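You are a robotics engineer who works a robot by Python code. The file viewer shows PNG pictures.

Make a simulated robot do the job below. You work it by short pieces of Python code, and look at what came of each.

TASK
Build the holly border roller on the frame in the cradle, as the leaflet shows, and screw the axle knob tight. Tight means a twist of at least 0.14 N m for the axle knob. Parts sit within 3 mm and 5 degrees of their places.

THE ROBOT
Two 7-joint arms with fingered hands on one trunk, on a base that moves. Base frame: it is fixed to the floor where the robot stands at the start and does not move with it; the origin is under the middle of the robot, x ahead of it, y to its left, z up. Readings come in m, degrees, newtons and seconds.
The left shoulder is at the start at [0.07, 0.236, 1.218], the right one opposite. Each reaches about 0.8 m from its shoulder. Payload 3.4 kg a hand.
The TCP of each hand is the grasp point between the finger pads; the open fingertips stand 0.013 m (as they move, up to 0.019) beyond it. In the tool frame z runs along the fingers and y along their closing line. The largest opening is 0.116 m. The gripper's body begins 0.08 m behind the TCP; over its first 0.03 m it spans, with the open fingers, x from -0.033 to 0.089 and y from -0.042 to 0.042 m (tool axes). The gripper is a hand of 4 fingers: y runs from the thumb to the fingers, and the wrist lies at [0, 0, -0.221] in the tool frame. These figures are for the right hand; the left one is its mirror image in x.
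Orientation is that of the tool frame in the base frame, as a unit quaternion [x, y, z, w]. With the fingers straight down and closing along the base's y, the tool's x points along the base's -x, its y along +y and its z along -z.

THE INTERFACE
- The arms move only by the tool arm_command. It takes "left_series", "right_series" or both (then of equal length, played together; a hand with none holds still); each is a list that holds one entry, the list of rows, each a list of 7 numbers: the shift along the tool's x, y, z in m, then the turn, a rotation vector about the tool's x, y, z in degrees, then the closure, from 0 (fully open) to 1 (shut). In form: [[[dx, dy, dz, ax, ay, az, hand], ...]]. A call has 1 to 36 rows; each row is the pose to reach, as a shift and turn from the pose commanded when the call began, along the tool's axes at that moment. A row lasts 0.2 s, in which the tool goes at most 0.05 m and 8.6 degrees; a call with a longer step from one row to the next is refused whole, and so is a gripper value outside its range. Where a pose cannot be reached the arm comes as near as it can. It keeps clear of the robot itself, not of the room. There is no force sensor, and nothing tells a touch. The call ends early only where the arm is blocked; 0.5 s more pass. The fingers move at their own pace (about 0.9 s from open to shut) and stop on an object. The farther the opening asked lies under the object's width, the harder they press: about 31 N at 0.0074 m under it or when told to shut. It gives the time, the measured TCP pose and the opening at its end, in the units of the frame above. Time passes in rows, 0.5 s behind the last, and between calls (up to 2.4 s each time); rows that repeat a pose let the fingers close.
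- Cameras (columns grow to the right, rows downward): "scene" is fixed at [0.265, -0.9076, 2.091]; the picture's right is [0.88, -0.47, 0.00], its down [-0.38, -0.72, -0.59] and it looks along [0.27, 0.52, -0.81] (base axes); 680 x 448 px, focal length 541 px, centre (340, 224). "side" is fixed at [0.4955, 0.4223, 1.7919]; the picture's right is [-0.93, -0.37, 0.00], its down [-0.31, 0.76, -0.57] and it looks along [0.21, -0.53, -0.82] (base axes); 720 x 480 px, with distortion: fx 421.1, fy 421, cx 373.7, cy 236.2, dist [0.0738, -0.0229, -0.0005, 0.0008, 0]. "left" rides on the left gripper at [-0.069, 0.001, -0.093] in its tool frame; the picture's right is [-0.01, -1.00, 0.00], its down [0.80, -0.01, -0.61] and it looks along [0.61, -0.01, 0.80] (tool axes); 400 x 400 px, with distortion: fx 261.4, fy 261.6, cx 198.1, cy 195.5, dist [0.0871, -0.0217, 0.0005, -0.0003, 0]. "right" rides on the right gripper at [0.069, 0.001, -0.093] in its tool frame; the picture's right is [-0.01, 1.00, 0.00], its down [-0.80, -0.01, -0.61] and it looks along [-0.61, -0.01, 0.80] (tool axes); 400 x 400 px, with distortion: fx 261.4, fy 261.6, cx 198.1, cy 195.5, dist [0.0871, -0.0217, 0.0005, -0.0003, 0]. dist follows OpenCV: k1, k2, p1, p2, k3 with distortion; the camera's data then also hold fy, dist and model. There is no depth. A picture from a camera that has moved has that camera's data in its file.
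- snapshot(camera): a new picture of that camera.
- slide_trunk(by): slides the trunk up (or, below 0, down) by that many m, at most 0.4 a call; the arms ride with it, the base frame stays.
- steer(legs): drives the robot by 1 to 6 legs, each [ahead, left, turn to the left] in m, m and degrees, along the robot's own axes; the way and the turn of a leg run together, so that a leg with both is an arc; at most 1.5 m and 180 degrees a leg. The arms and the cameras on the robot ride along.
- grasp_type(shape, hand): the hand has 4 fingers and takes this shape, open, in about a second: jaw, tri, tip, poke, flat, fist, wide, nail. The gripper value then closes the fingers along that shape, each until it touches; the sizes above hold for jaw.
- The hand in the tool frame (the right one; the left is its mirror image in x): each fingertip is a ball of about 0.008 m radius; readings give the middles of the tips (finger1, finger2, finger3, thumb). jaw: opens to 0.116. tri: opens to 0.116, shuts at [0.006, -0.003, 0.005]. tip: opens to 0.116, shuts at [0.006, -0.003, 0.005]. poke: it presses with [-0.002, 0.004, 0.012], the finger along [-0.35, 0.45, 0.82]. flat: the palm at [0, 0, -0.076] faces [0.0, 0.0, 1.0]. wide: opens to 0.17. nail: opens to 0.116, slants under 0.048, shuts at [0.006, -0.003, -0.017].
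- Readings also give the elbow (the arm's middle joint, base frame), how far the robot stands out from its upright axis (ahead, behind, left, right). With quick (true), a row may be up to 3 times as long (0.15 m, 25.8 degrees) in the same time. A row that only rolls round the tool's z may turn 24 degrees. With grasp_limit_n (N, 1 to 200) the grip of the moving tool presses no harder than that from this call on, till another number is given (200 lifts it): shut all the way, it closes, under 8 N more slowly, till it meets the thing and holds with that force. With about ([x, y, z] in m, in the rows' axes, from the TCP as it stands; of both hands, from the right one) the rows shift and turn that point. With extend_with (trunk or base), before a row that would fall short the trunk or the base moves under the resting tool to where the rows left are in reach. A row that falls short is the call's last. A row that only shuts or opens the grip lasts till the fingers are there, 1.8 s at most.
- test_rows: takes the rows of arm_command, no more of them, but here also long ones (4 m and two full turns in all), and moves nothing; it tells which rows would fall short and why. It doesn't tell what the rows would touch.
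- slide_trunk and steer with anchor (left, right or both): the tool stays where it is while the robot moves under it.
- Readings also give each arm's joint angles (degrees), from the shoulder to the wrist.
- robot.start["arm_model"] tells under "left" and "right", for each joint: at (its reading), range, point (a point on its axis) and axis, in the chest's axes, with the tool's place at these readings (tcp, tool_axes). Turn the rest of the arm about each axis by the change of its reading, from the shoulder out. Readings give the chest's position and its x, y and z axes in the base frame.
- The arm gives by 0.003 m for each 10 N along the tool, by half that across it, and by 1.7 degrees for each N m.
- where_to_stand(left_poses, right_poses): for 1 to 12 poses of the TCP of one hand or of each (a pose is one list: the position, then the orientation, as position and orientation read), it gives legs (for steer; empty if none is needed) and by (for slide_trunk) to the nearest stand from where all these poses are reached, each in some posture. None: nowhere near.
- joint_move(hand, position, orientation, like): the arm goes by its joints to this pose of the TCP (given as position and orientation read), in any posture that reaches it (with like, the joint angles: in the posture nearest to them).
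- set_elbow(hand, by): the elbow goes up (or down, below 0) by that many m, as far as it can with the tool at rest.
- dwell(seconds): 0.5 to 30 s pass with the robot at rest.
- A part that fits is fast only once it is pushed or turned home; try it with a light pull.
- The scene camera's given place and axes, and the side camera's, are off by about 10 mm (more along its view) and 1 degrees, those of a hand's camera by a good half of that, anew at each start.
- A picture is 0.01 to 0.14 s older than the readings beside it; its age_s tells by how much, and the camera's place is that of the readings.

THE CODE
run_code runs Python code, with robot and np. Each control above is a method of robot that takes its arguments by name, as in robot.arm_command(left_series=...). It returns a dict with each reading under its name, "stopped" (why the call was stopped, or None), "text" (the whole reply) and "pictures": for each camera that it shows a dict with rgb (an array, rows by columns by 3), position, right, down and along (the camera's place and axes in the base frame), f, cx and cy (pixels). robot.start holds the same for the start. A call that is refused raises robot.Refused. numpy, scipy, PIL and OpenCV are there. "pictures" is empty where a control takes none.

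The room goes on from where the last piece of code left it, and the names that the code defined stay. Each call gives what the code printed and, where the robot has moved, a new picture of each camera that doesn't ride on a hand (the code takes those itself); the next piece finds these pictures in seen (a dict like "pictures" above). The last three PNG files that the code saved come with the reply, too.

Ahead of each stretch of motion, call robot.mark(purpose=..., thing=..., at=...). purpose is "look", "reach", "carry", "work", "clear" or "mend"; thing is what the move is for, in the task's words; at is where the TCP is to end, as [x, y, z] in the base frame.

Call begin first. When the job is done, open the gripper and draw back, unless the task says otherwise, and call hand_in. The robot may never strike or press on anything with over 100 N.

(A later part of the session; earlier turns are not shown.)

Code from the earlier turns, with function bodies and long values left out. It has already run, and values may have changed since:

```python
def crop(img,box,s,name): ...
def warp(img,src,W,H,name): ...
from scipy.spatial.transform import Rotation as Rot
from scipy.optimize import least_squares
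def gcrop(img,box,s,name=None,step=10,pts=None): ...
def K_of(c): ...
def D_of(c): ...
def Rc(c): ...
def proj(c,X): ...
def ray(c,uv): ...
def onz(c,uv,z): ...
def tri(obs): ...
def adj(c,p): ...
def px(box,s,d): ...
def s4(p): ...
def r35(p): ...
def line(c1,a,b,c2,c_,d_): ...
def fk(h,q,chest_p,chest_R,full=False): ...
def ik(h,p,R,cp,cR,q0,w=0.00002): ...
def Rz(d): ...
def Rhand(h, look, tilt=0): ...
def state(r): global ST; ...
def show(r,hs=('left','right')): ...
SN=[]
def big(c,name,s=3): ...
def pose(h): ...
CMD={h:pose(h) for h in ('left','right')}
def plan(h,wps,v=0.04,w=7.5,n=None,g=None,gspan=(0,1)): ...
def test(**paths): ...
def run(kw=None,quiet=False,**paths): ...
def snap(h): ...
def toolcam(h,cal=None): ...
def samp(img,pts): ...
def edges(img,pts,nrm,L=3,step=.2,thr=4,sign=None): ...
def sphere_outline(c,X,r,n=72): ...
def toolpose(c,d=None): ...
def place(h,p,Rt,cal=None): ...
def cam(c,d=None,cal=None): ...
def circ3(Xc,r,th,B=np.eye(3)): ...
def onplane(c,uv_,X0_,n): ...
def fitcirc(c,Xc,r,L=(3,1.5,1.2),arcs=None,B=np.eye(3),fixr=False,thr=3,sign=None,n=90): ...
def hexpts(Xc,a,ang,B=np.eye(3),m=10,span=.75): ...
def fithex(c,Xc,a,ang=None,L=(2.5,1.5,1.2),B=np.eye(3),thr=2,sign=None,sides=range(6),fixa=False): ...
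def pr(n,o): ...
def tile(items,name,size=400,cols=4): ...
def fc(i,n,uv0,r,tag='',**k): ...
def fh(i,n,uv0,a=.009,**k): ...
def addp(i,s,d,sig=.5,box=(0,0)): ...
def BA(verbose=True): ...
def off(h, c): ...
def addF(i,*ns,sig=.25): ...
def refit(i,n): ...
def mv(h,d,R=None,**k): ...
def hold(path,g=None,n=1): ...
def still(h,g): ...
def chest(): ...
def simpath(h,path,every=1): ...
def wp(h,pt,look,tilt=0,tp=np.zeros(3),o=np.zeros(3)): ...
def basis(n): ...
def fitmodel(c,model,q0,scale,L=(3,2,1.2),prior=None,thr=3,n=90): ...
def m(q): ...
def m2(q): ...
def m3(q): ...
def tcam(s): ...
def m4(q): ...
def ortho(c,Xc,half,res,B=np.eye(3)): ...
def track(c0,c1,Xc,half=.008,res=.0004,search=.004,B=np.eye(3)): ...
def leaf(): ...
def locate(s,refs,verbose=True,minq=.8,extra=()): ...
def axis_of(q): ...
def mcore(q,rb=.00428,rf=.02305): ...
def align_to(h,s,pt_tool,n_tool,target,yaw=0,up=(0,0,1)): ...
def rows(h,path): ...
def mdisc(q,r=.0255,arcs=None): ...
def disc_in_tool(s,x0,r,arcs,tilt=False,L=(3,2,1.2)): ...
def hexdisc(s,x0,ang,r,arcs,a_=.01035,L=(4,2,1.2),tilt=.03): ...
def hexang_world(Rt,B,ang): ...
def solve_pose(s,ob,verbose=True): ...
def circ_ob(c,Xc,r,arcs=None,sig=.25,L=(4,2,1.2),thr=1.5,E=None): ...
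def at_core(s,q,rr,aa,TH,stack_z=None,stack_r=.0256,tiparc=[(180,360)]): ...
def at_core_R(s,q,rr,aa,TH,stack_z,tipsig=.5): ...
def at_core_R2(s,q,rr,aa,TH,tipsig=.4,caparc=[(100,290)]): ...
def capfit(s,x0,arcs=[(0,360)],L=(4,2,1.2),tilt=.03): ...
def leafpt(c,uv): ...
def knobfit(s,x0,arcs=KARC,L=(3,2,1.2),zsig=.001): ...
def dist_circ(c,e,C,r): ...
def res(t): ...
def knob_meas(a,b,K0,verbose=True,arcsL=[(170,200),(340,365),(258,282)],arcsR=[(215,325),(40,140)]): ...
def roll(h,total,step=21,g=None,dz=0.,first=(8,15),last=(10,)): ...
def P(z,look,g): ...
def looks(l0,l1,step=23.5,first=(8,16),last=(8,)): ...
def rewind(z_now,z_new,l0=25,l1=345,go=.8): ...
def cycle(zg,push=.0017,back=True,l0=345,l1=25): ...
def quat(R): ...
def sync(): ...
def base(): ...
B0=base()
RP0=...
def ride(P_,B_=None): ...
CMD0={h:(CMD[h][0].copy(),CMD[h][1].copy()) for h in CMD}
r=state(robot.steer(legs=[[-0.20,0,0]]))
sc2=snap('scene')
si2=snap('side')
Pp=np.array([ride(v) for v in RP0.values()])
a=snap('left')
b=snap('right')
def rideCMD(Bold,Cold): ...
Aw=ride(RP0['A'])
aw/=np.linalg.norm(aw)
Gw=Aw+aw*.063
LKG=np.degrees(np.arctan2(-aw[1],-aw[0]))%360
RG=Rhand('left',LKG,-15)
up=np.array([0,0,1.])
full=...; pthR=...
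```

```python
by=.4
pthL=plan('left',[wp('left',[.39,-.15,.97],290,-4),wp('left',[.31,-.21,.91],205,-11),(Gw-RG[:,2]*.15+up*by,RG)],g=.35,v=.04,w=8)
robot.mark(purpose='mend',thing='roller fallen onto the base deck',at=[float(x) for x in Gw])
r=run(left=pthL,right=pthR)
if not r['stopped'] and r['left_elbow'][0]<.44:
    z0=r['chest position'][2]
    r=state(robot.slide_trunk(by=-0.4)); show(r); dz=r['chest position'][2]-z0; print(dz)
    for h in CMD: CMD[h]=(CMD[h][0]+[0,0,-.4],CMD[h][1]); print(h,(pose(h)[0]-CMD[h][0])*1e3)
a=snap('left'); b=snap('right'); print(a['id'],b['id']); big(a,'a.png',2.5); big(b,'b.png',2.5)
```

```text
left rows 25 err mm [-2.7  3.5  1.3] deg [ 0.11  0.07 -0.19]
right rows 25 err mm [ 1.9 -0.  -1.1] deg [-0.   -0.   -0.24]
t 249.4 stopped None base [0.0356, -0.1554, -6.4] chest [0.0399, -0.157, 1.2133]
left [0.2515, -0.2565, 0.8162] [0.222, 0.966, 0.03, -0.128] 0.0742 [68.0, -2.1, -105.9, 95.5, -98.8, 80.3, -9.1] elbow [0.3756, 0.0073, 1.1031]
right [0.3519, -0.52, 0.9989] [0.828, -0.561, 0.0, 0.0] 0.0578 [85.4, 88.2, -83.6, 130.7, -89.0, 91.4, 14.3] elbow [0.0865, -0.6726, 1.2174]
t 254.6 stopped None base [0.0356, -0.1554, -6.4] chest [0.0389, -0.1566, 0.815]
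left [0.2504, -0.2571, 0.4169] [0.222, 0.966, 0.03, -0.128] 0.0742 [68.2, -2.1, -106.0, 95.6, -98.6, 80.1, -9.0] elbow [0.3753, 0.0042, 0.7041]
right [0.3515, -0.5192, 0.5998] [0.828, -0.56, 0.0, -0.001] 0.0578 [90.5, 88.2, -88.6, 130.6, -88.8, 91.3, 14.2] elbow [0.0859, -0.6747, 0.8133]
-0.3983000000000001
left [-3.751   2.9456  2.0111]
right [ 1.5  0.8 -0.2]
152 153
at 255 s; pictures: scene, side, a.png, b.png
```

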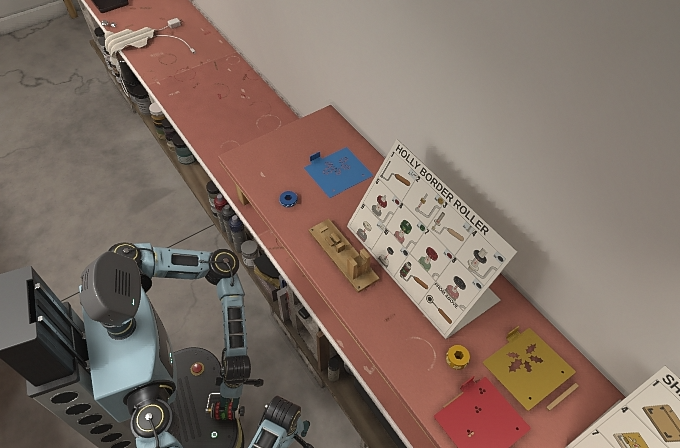

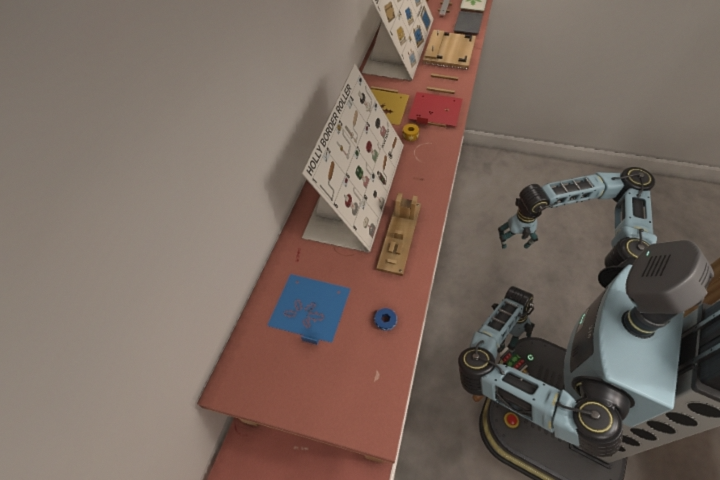

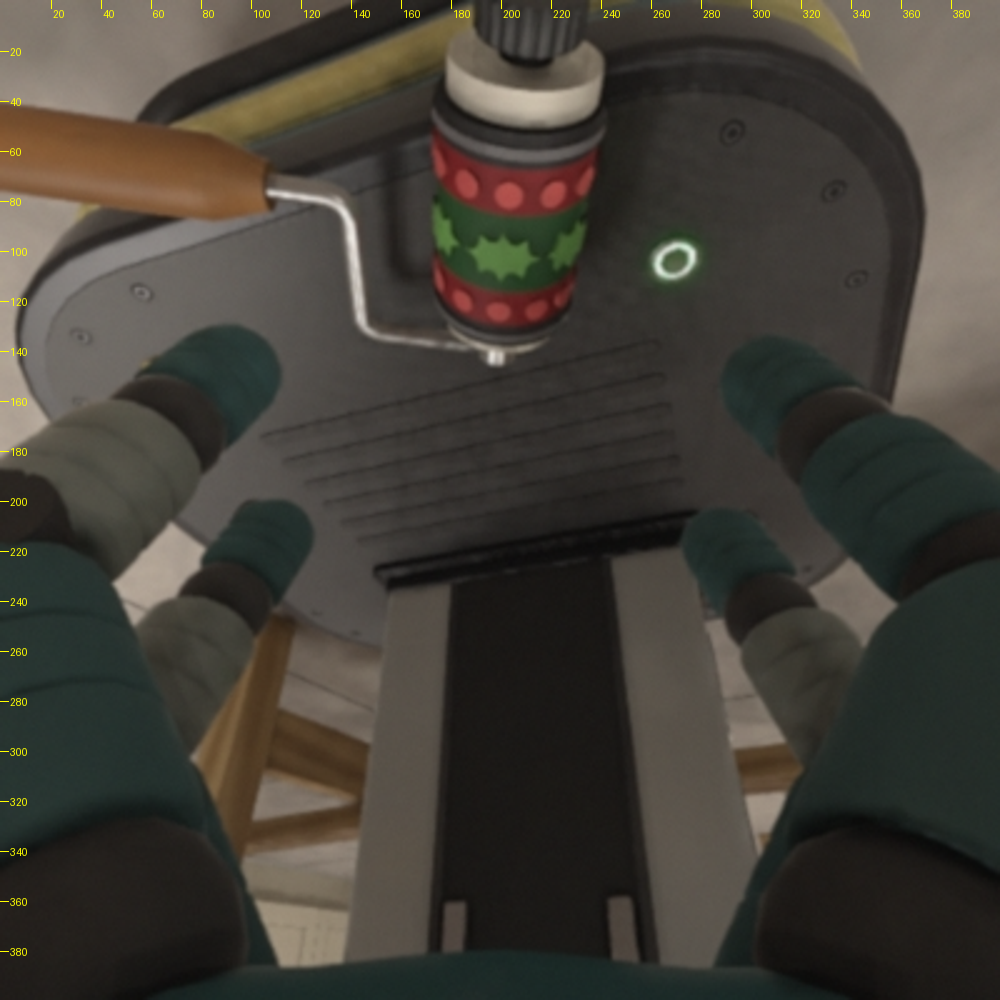

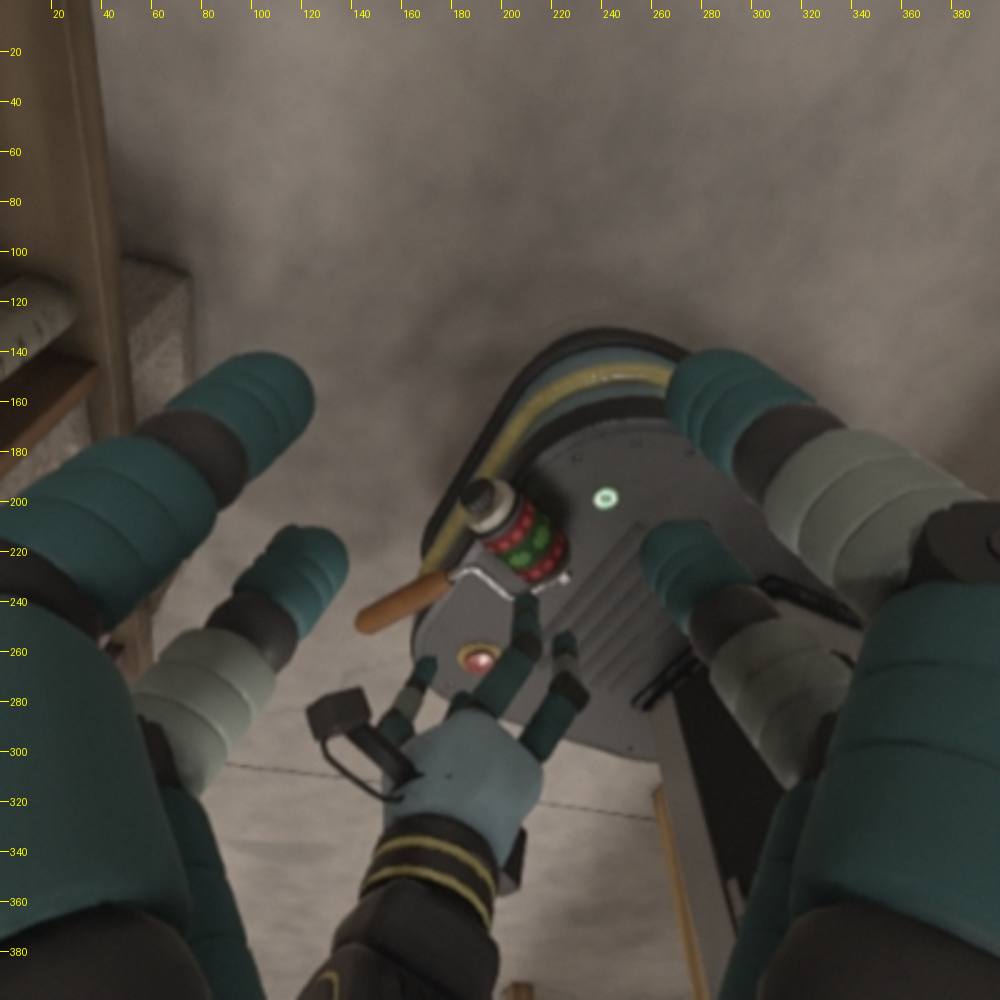

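```python
ca,cb=cam(a),cam(b)
TP={n:tri([(ca,u1),(cb,u2)]) for n,(u1,u2) in dict(A=((198,142.5),(225.5,231)),B=((145.5,132),(206,238.5)),C=((137,79),(187,226.5)),H=((107,74),(180,229))).items()}
for n in TP: print(n,TP[n])
RINGS=[(.9810,.0232,'face'),(.9722,.0232,'rim'),(.9623,.0256,'rim'),(.948,.0256,'rim'),(.9191,.0256,'rim'),(.9058,.0256,'rim')]
SG=.9335
def axb(q):
    az,el=q[3],q[4]; a_=np.array([np.cos(el)*np.cos(az),np.cos(el)*np.sin(az),np.sin(el)]); return a_
def basis(a_):
    t=np.array([0,0,1.]) if abs(a_[2])<.8 else np.array([1.,0,0]); u=np.cross(t,a_); u/=np.linalg.norm(u); return np.c_[u,np.cross(a_,u),a_]
def ringpts(G,a_,cpos,rings=RINGS,n=72,vis=.25):
    Bm=basis(a_); th=np.linspace(0,2*np.pi,n,endpoint=False); out=[]
    for k,(s,r_,kind) in enumerate(rings):
        C=G+a_*(s-SG); Q=circ3(C,r_,th,Bm); nrm=(Q-C)/r_; v=cpos-Q; v/=np.linalg.norm(v,axis=1)[:,None]
        ok=(nrm*v).sum(1)>vis
        out+=[(k,t) for t in th[ok]]
    return out
def fitroller(cams,G,a_,L=(4,2.5,1.5,1.2),rings=RINGS,mask=None,thr=2,prior=None):
    G=np.array(G,float); a_=np.array(a_,float)/np.linalg.norm(a_); B0_=basis(a_); d=np.zeros(5)
    def model(d):
        R=Rot.from_rotvec(B0_[:,0]*d[3]+B0_[:,1]*d[4]).as_matrix(); return G+d[:3],R@B0_
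    def pts(d,idx,dt=0):
        g,Bm=model(d); k=np.array([i[0] for i in idx]); t=np.array([i[1] for i in idx])+dt
        s=np.array([r_[0] for r_ in rings])[k]-SG; rr_=np.array([r_[1] for r_ in rings])[k]
        return g+np.outer(s,Bm[:,2])+np.outer(rr_*np.cos(t),Bm[:,0])+np.outer(rr_*np.sin(t),Bm[:,1])
    for l in L:
        D=[]
        for ci,c in enumerate(cams):
            g,Bm=model(d); th=np.linspace(0,2*np.pi,72,endpoint=False); idx=[(k,t) for k in range(len(rings)) for t in th]
            Q=pts(d,idx); ax=g+np.outer((Q-g)@Bm[:,2],Bm[:,2]); nrm=Q-ax; nrm/=np.linalg.norm(nrm,axis=1)[:,None]; v=c['position']-Q; v/=np.linalg.norm(v,axis=1)[:,None]
            ok=(nrm*v).sum(1)>.2; idx=[i for i,o in zip(idx,ok) if o]
            p=proj(c,pts(d,idx)); tg=proj(c,pts(d,idx,.01))-p; nr=np.c_[tg[:,1],-tg[:,0]]; nr/=np.linalg.norm(nr,axis=1)[:,None]
            ins=(p.min(1)>6)&(p.max(1)<393)
            if mask and mask[ci]: ins&=mask[ci](p)
            idx=[i for i,o in zip(idx,ins) if o]; p=p[ins]; nr=nr[ins]
            e,ok=edges(c['rgb'],p,nr,l,thr=thr); D.append((c,[i for i,o in zip(idx,ok) if o],e[ok],nr[ok]))
        f=lambda d:np.concatenate([((proj(c,pts(d,idx))-e)*nr).sum(1) for c,idx,e,nr in D if len(idx)]+([prior(d)] if prior else []))
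        so=least_squares(f,d,loss='cauchy',f_scale=.3,x_scale=[1e-3]*3+[.02]*2); d=so.x
    g,Bm=model(d); sd_=.4*np.sqrt(np.diag(np.linalg.pinv(so.jac.T@so.jac)))
    print('green centre',g,'axis',Bm[:,2],'rms',np.median(np.abs(so.fun)).round(2),[len(x[1]) for x in D],'sd',(sd_[:3]*1e3).round(2),np.degrees(sd_[3:]).round(2))
    return g,Bm[:,2],[x[2] for x in D]
a0=TP['C']-TP['B']; a0/=np.linalg.norm(a0); print(a0)
def drawroller(c,G,a_,rings=RINGS):
    idx=ringpts(G,a_,c['position'],rings); Bm=basis(a_)
    return proj(c,np.array([circ3(G+a_*(rings[k][0]-SG),rings[k][1],np.array([t]),Bm)[0] for k,t in idx]))
G1=TP['A']+a0*.063
tile([(a,(200,85),80,drawroller(ca,G1,a0)),(b,(200,215),35,drawroller(cb,G1,a0))],'a.png',900)
```

```text
A [ 0.1649 -0.2141  0.2721]
B [ 0.191  -0.1621  0.2579]
C [ 0.2505 -0.1968  0.2726]
H [ 0.2576 -0.1656  0.2534]
[ 0.8451 -0.4924  0.2081]
at 255 s; pictures: a.png
```

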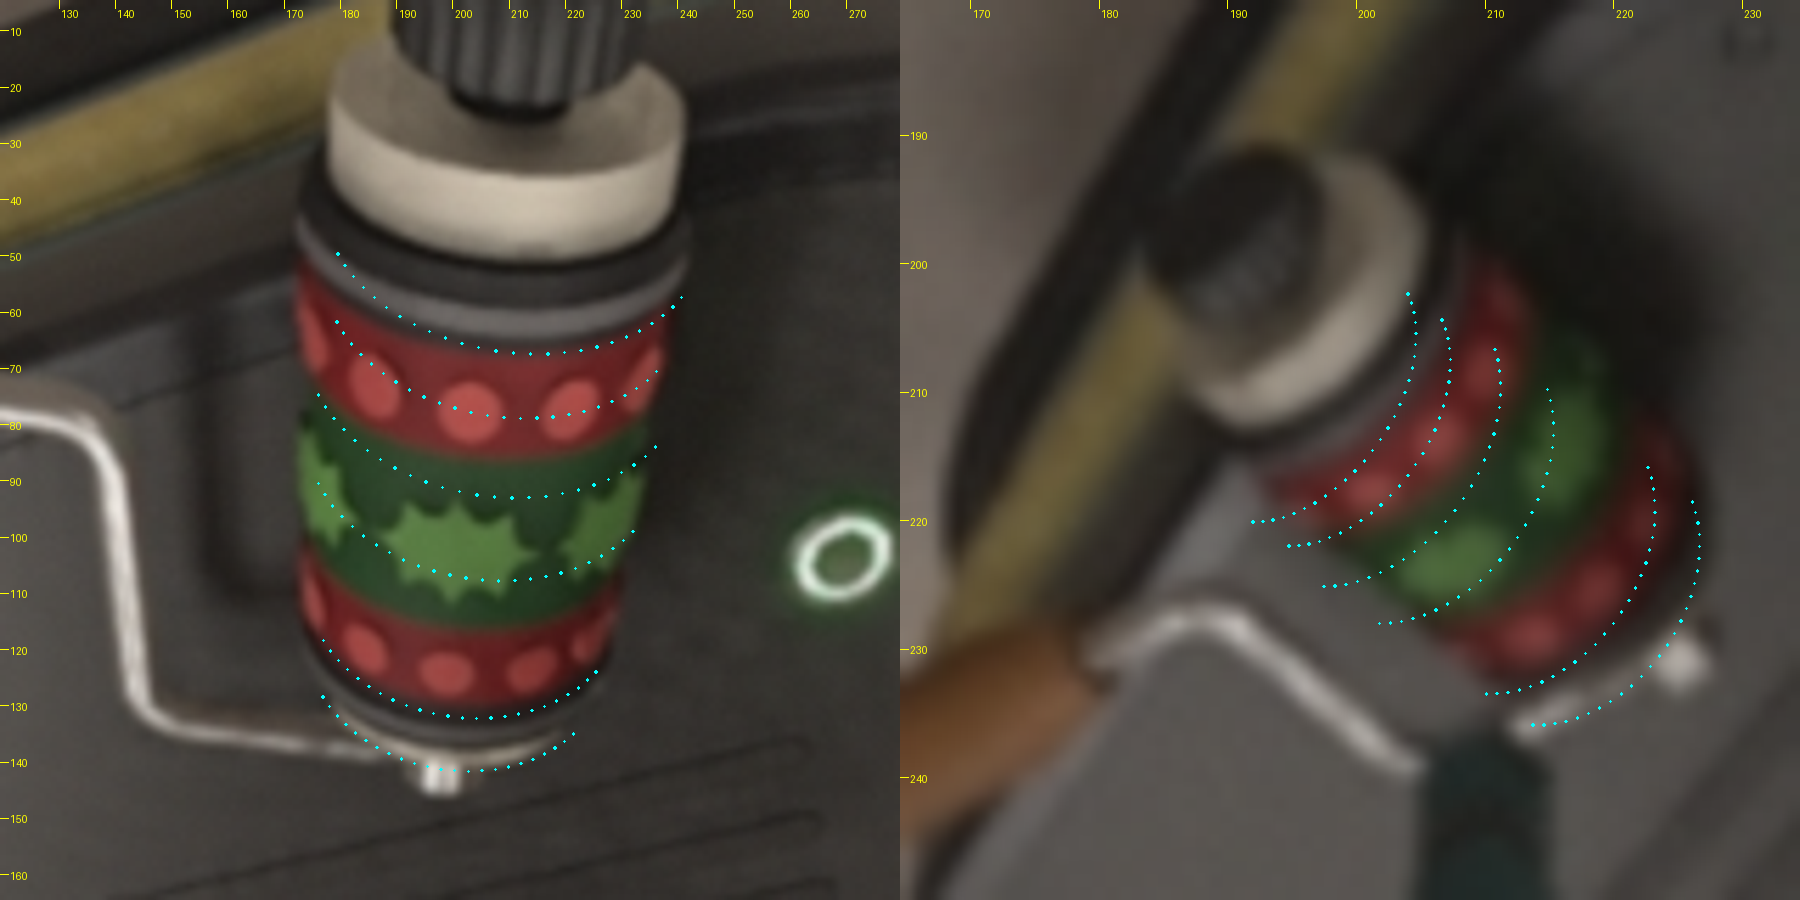

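```python
def initroller(obs,G,a_,rings=RINGS,prior=None):
    B0_=basis(a_/np.linalg.norm(a_)); th=np.linspace(0,2*np.pi,720,endpoint=False)
    def model(d): return G+d[:3],Rot.from_rotvec(B0_[:,0]*d[3]+B0_[:,1]*d[4]).as_matrix()@B0_
    def f(d):
        g,Bm=model(d); o=[]
        for c,k,uv in obs:
            s,r_,_=rings[k]; C=g+Bm[:,2]*(s-SG); W=onplane(c,np.array([uv],float),C,Bm[:,2])[0]-C
            u=W/np.linalg.norm(W); P_=C+u*r_; p=proj(c,P_)[0]; t=proj(c,P_+1e-4*np.cross(Bm[:,2],u))[0]-p; n=np.array([t[1],-t[0]])/np.linalg.norm(t); o.append((p-uv)@n)
        return np.r_[o,prior(g,Bm[:,2]) if prior else []]
    so=least_squares(f,np.zeros(5),x_scale=[1e-3]*3+[.02]*2); g,Bm=model(so.x); print(g,Bm[:,2],so.fun.round(1)); return g,Bm[:,2]
obs=[(ca,0,(213,35.8)),(ca,0,(186,27)),(ca,0,(237,28)),(ca,1,(212,51.3)),(ca,2,(211,65.2)),(ca,2,(180,55)),(ca,3,(208,86.2)),(ca,3,(178,76)),(ca,3,(232,82)),(ca,4,(203,116)),(ca,4,(178,106)),(ca,4,(226,111.5))]
G1,a1=initroller(obs,Aw+aw*.072,aw,prior=lambda g,a_:[a_[2]/.01,(g[2]-.27)/.003])
G1,a1,Es=fitroller([ca,cb],G1,a1,L=(2.5,1.5,1.2))
tile([(a,(200,85),80,Es[0]),(b,(200,215),35,np.vstack([Es[1]]))],'a.png',900)
tile([(a,(200,85),80,drawroller(ca,G1,a1)),(b,(200,215),35,drawroller(cb,G1,a1))],'b.png',900)
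```

```text
[ 0.2214 -0.2474  0.2729] [ 0.8786 -0.4776  0.0011] [ 0.6 -1.5 -2.4  1.8 -0.7 -1.2  1.2  1.6  2.3 -1.1  0.1 -0.1  0.1  1. ]
green centre [ 0.221  -0.246   0.2701] axis [ 0.8686 -0.4953  0.0122] rms 0.25 [121, 133] sd [0.25 0.2  0.35] [0.24 0.17]
at 255 s; pictures: a.png, b.png
```

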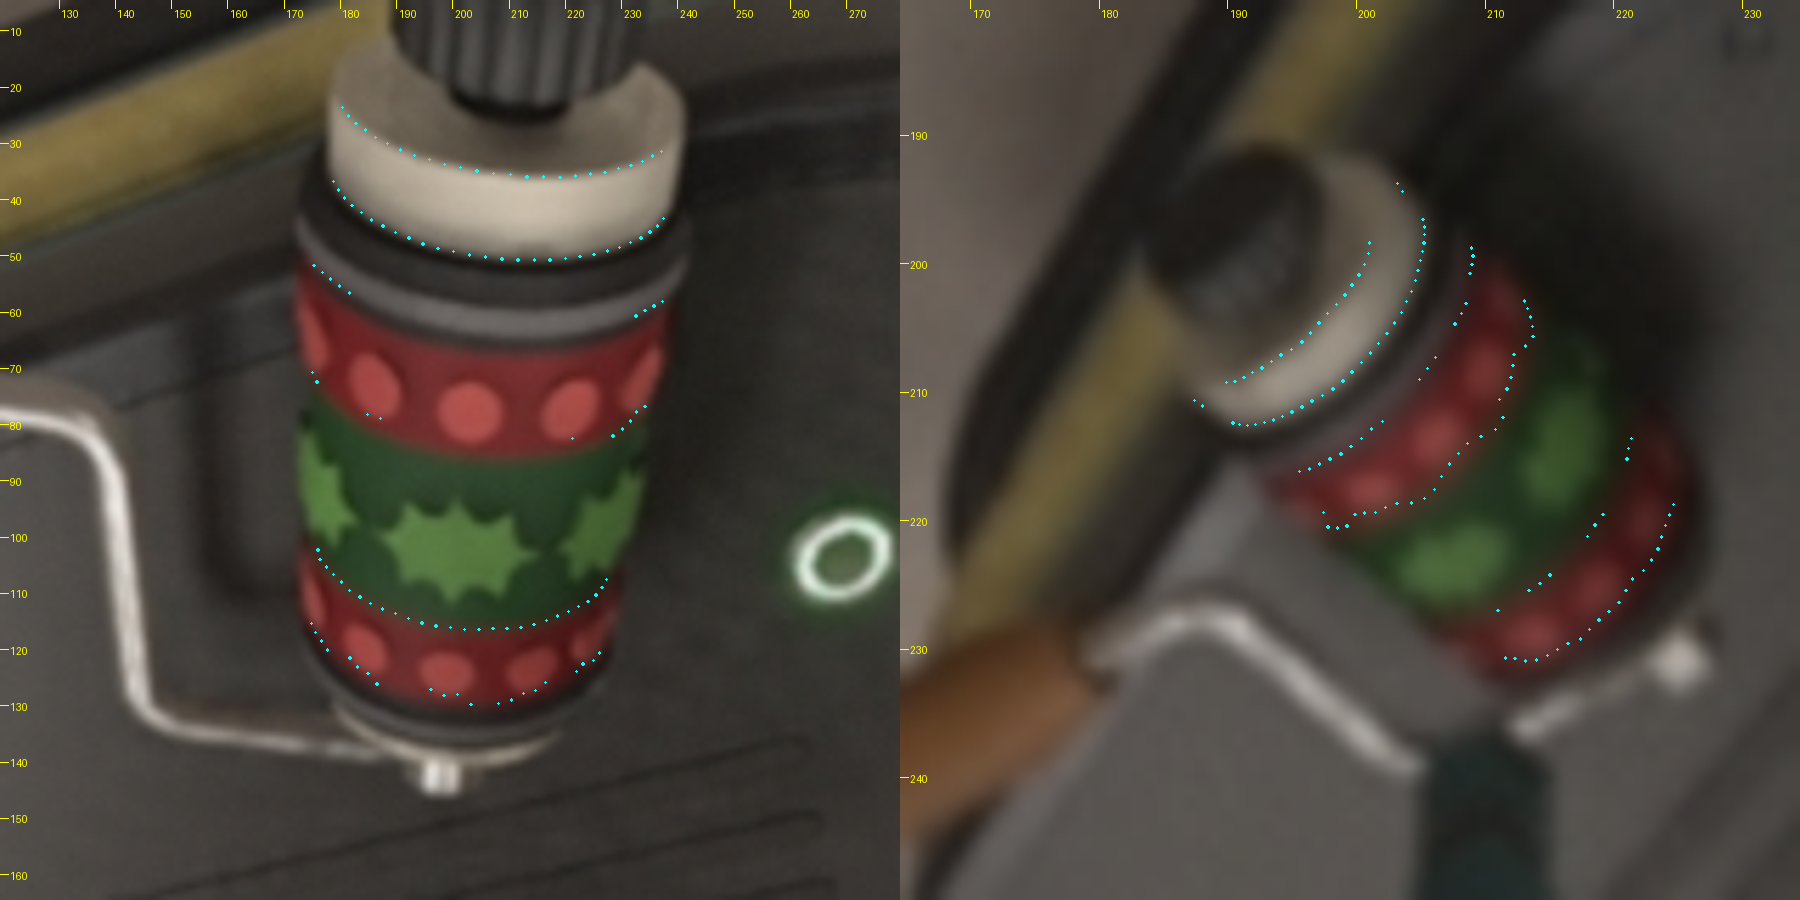

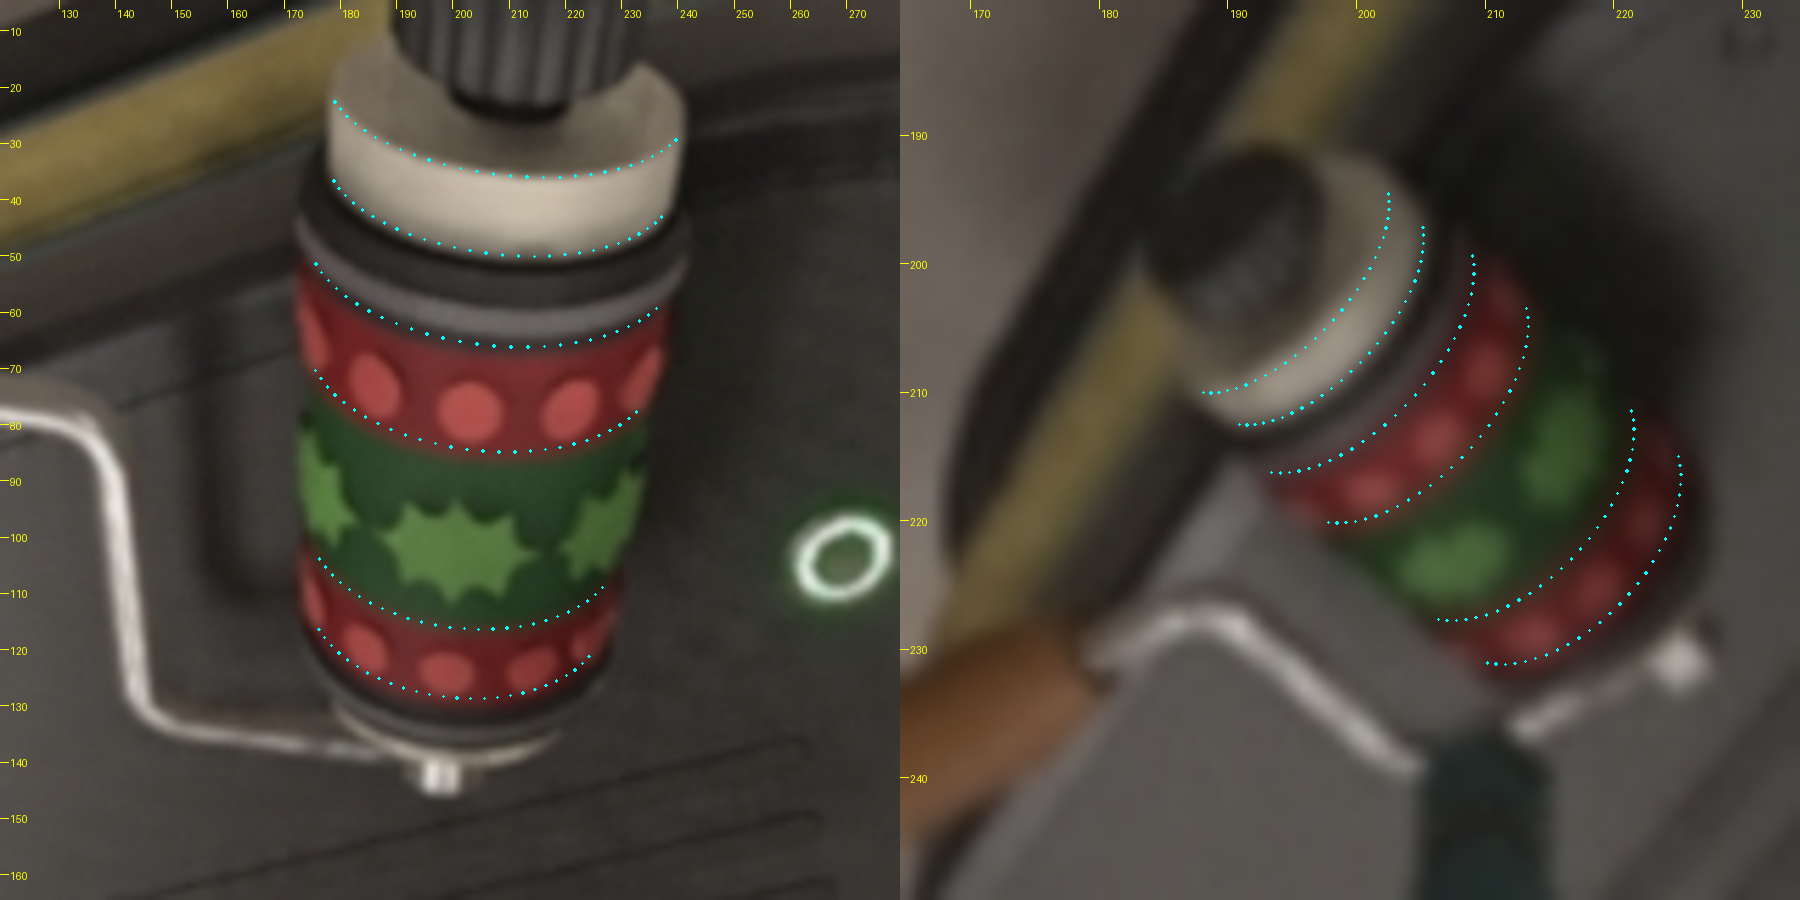

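```python
LKG=np.degrees(np.arctan2(-a1[1],-a1[0]))%360; RG=Rhand('left',LKG,-15); oL=off('left',a); print(LKG,oL)
GT=np.array([0,0,.002])   # drum centre in the tool frame
tgt=lambda d:(G1-RG@GT-RG[:,2]*d-oL,RG)
pth=plan('left',[tgt(.05)],v=.03,g=.46)
full=pth+[tgt(d)+(.46,) for d in (.03,.015,0,-.003)]
t=robot.test_rows(left_series=[rows('left',full)])['text']; print(t)
if t.startswith('every'):
    r=run(left=pth); a=snap('left'); b=snap('right'); print(a['id'],b['id']); ca,cb=cam(a),cam(b)
    G2,a2,Es=fitroller([ca],G1,a1,L=(4,2.5,1.5,1.2),prior=lambda d:.3*d[3:]/.01)
    p,Rt=toolpose(a); print('in tool',Rt.T@(G2-p),Rt.T@a2)
    tile([(a,(200,150),130,drawroller(ca,G2,a2)),(b,(200,225),45,None)],'a.png',900)
```

```text
150.30651985210162 [-0.0031  0.0031  0.001 ]
every row is in reach
left fingertips at the last pose, as now bent (base frame): [[0.259, -0.215, 0.259], [0.228, -0.196, 0.269], [0.182, -0.276, 0.271], [0.214, -0.292, 0.26]]
left rows 5 err mm [-2.3  3.6  1.8] deg [ 0.04 -0.16  0.12]
t 256.3 stopped None base [0.0356, -0.1554, -6.4] chest [0.0387, -0.1566, 0.815]
left [0.2334, -0.2522, 0.3211] [0.253, 0.959, 0.034, -0.125] 0.0625 [58.6, -6.4, -115.3, 82.8, -105.5, 71.3, -16.0] elbow [0.3476, -0.0096, 0.6639]
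154 155
green centre [ 0.2182 -0.2438  0.2687] axis [ 0.8676 -0.4961 -0.0346] rms 0.34 [130] sd [0.7  0.4  0.58] [0.49 0.16]
in tool [ 0.0035 -0.0006  0.0549] [-0.9749 -0.0032 -0.2225]
at 256 s; pictures: scene, side, a.png
```

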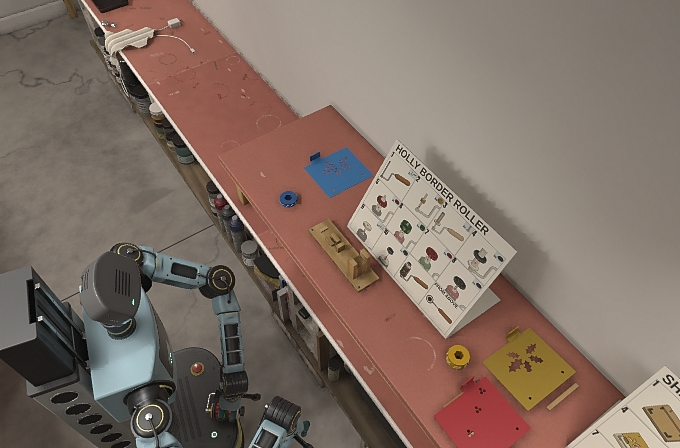

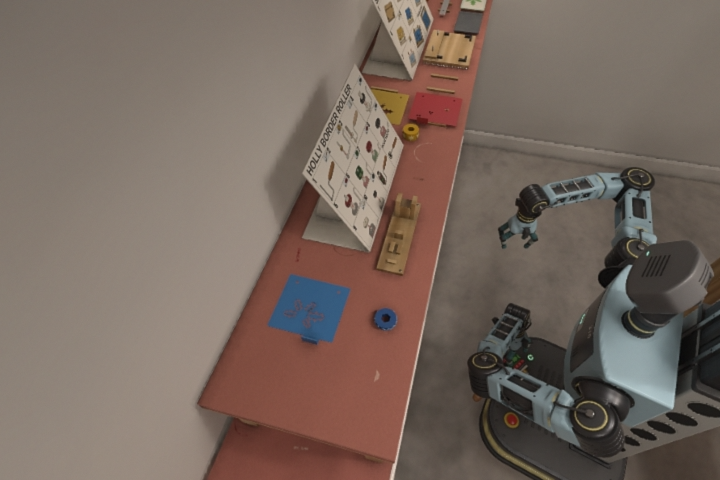

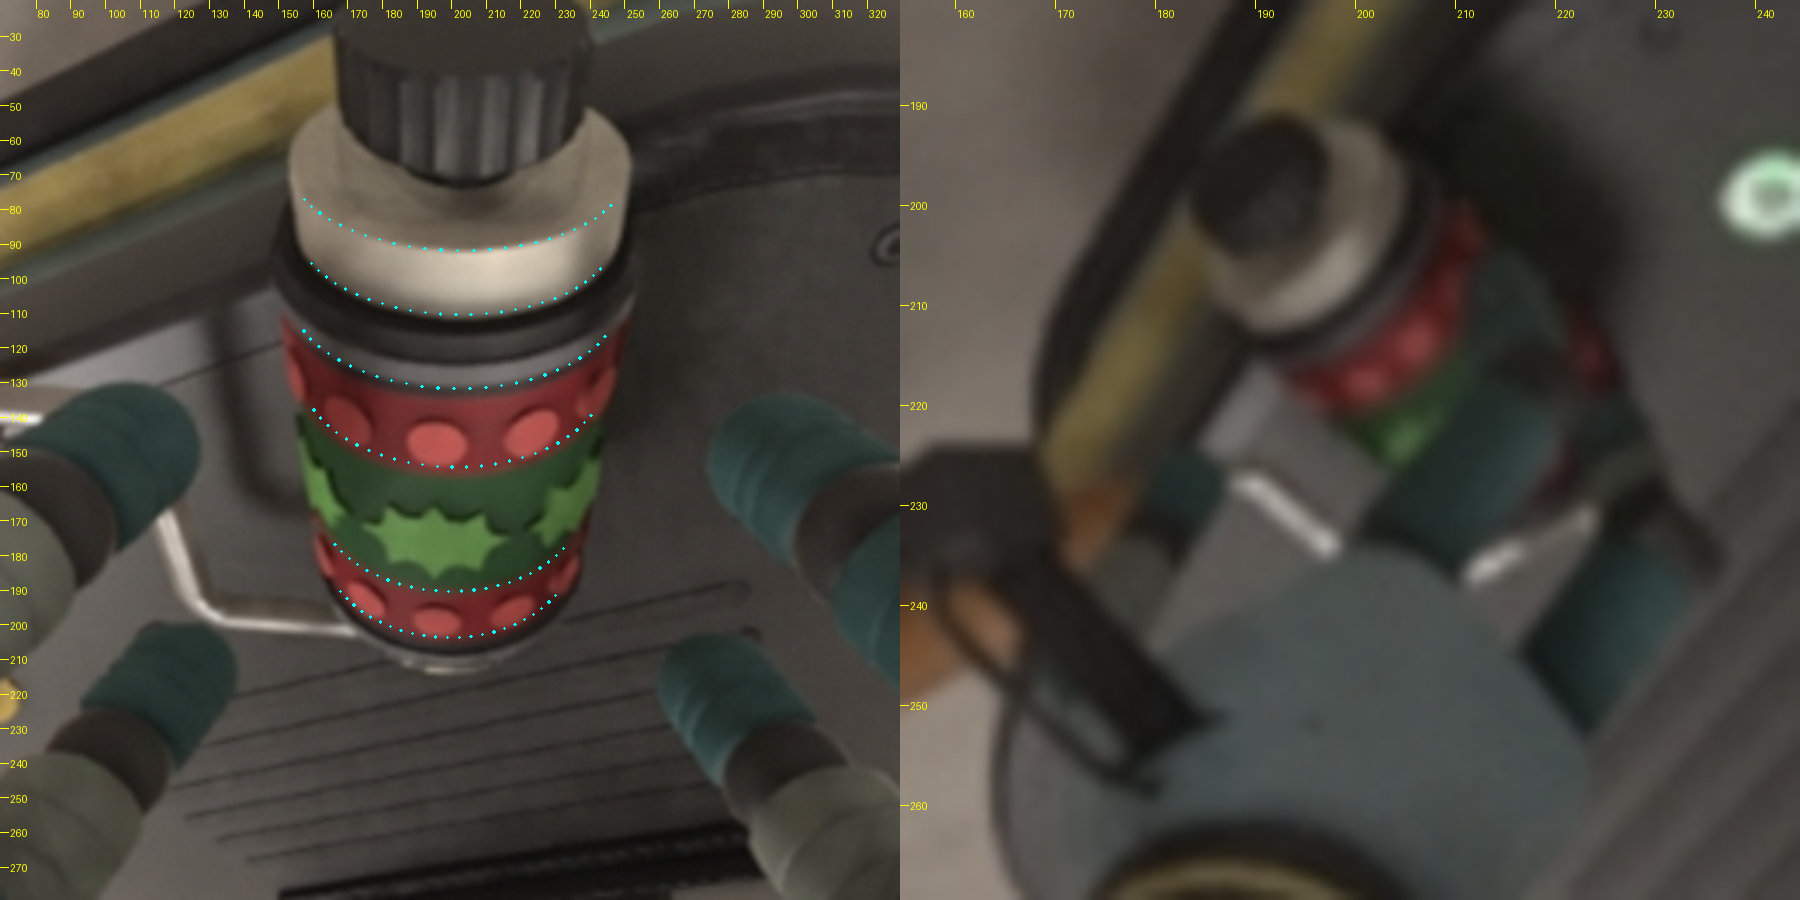

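```python
G2,a2,Es=fitroller([cam(SN[152]),cam(SN[153]),ca],G1,a1,L=(3,1.5,1.2),prior=lambda d:.3*d[3:]/.01)
p,Rt=toolpose(a); gt=Rt.T@(G2-p); print('in tool',gt); gt[1]=-.0006
d=Rt@(gt-GT); print(d)
p0,R0_=CMD['left']; pth=[(p0+d*f,R0_,.46) for f in (.2,.5,.75,.92,1)]
r=run(left=pth); print(r['left_fingertips']); a=snap('left'); b=snap('right'); print(a['id'],b['id']); ca,cb=cam(a),cam(b)
G3,a3,Es=fitroller([ca],G2,a2,L=(4,2.5,1.5,1.2),prior=lambda d:.3*d[3:]/.005)
p,Rt=toolpose(a); print('in tool',Rt.T@(G3-p),Rt.T@a3,'by earlier fit',Rt.T@(G2-p))
tile([(a,(200,180),140,drawroller(ca,G3,a3)),(b,(200,225),45,None)],'a.png',900)
```

```text
green centre [ 0.2219 -0.246   0.2718] axis [ 0.8665 -0.499   0.0151] rms 0.36 [127, 137, 122] sd [0.19 0.14 0.18] [0.17 0.12]
in tool [ 0.0001 -0.0006  0.0508]
[-0.0113  0.0057 -0.0471]
left rows 5 err mm [-2.2  3.7  2.5] deg [ 0.04 -0.16  0.12]
t 257.8 stopped None base [0.0356, -0.1554, -6.4] chest [0.0387, -0.1566, 0.815]
left [0.2223, -0.2464, 0.2747] [0.253, 0.959, 0.034, -0.125] 0.0625 [52.8, -8.4, -119.2, 74.8, -108.1, 66.6, -18.6] elbow [0.3294, -0.0147, 0.6402]
[[-0.0197, 0.039, 0.0051], [0.0179, 0.0393, 0.0044], [0.0194, -0.0398, 0.0052], [-0.0185, -0.0406, 0.0054]]
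156 157
green centre [ 0.2223 -0.2449  0.272 ] axis [ 0.8651 -0.5015  0.0026] rms 0.4 [95] sd [0.45 0.27 0.24] [0.24 0.15]
in tool [-0.0001  0.0009  0.0013] [-0.966  -0.0096 -0.2583] by earlier fit [-0.0004 -0.0002  0.0015]
at 258 s; pictures: scene, side, a.png
```

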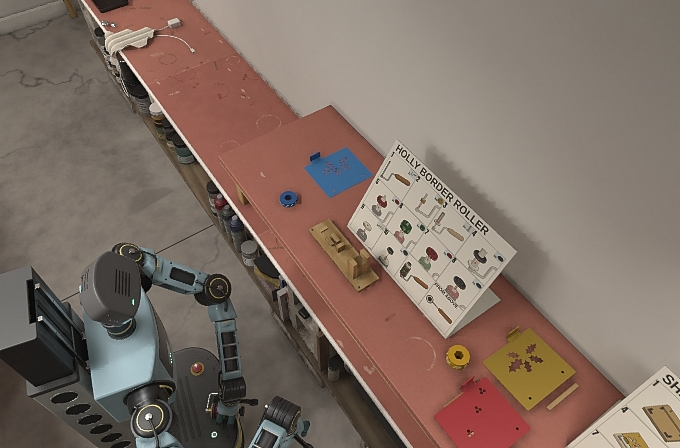

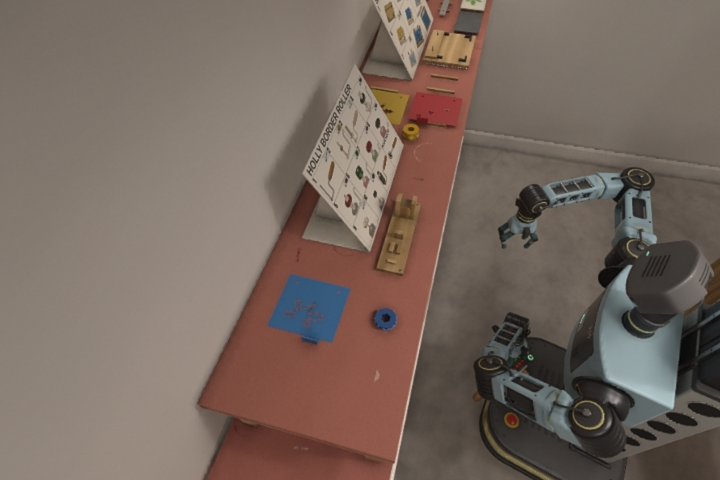

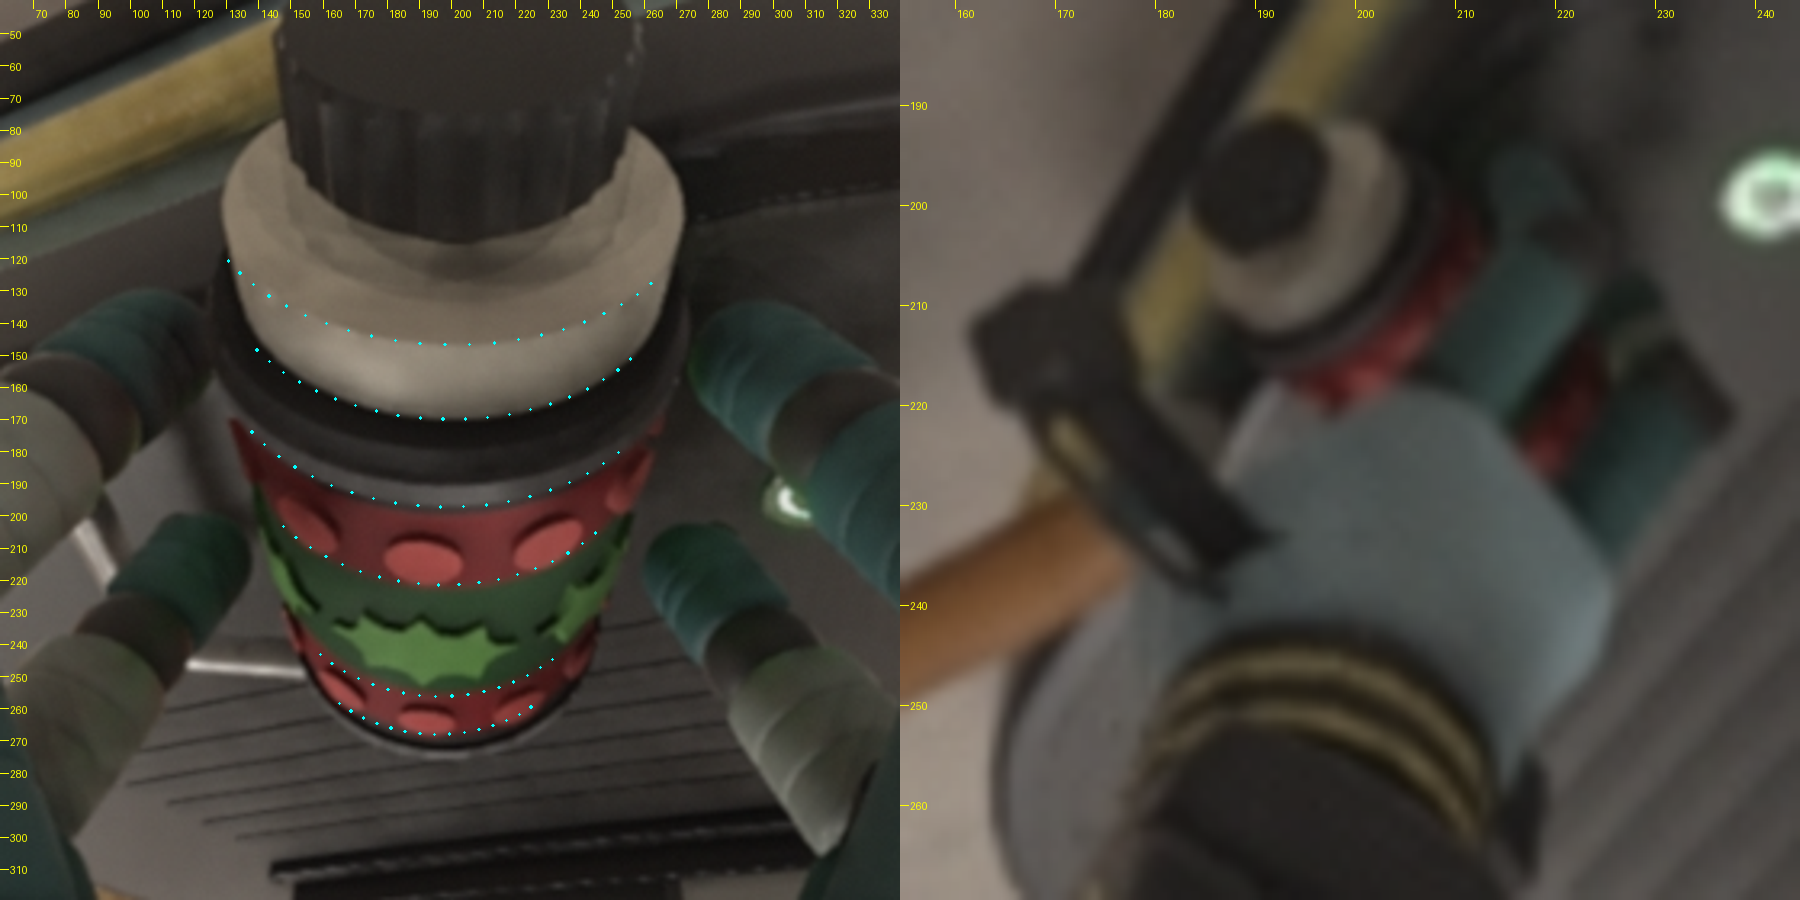

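```python
p0,R0_=CMD['left']
pth=hold([(p0+R0_@np.array([0,.0005,.0015]),R0_,.52)],g=1.,n=4)
r=run(left=pth,kw=dict(grasp_limit_n=24)); print(r['left_fingertips']); a=snap('left'); b=snap('right'); ca,cb=cam(a),cam(b)
p,Rt=toolpose(a); gt,at_,Es=fitroller([tcam(a)],Rt.T@(G3-p),Rt.T@a3,L=(4,2.5,1.5,1.2),prior=lambda d:.3*d[3:]/.01)
tile([(a,(200,180),140,drawroller(tcam(a),gt,at_)),(b,(190,225),50,None)],'a.png',900)
```

```text
left rows 5 err mm [-3.4  3.   1.6] deg [ 0.04 -0.16  0.12]
t 259.3 stopped None base [0.0356, -0.1554, -6.4] chest [0.0387, -0.1566, 0.815]
left [0.221, -0.2465, 0.2723] [0.253, 0.959, 0.034, -0.125] 0.0459 [52.6, -8.5, -119.3, 74.4, -108.1, 66.5, -18.7] elbow [0.3284, -0.0153, 0.6394]
[[-0.0197, 0.0299, 0.0052], [0.0197, 0.0314, 0.0049], [0.0191, -0.0308, 0.0037], [-0.0185, -0.0304, 0.0042]]
green centre [ 0.0037 -0.      0.0018] axis [-0.9725  0.004  -0.2327] rms 0.26 [96] sd [0.4  0.15 0.32] [0.22 0.17]
at 259 s; pictures: scene, side, a.png
```

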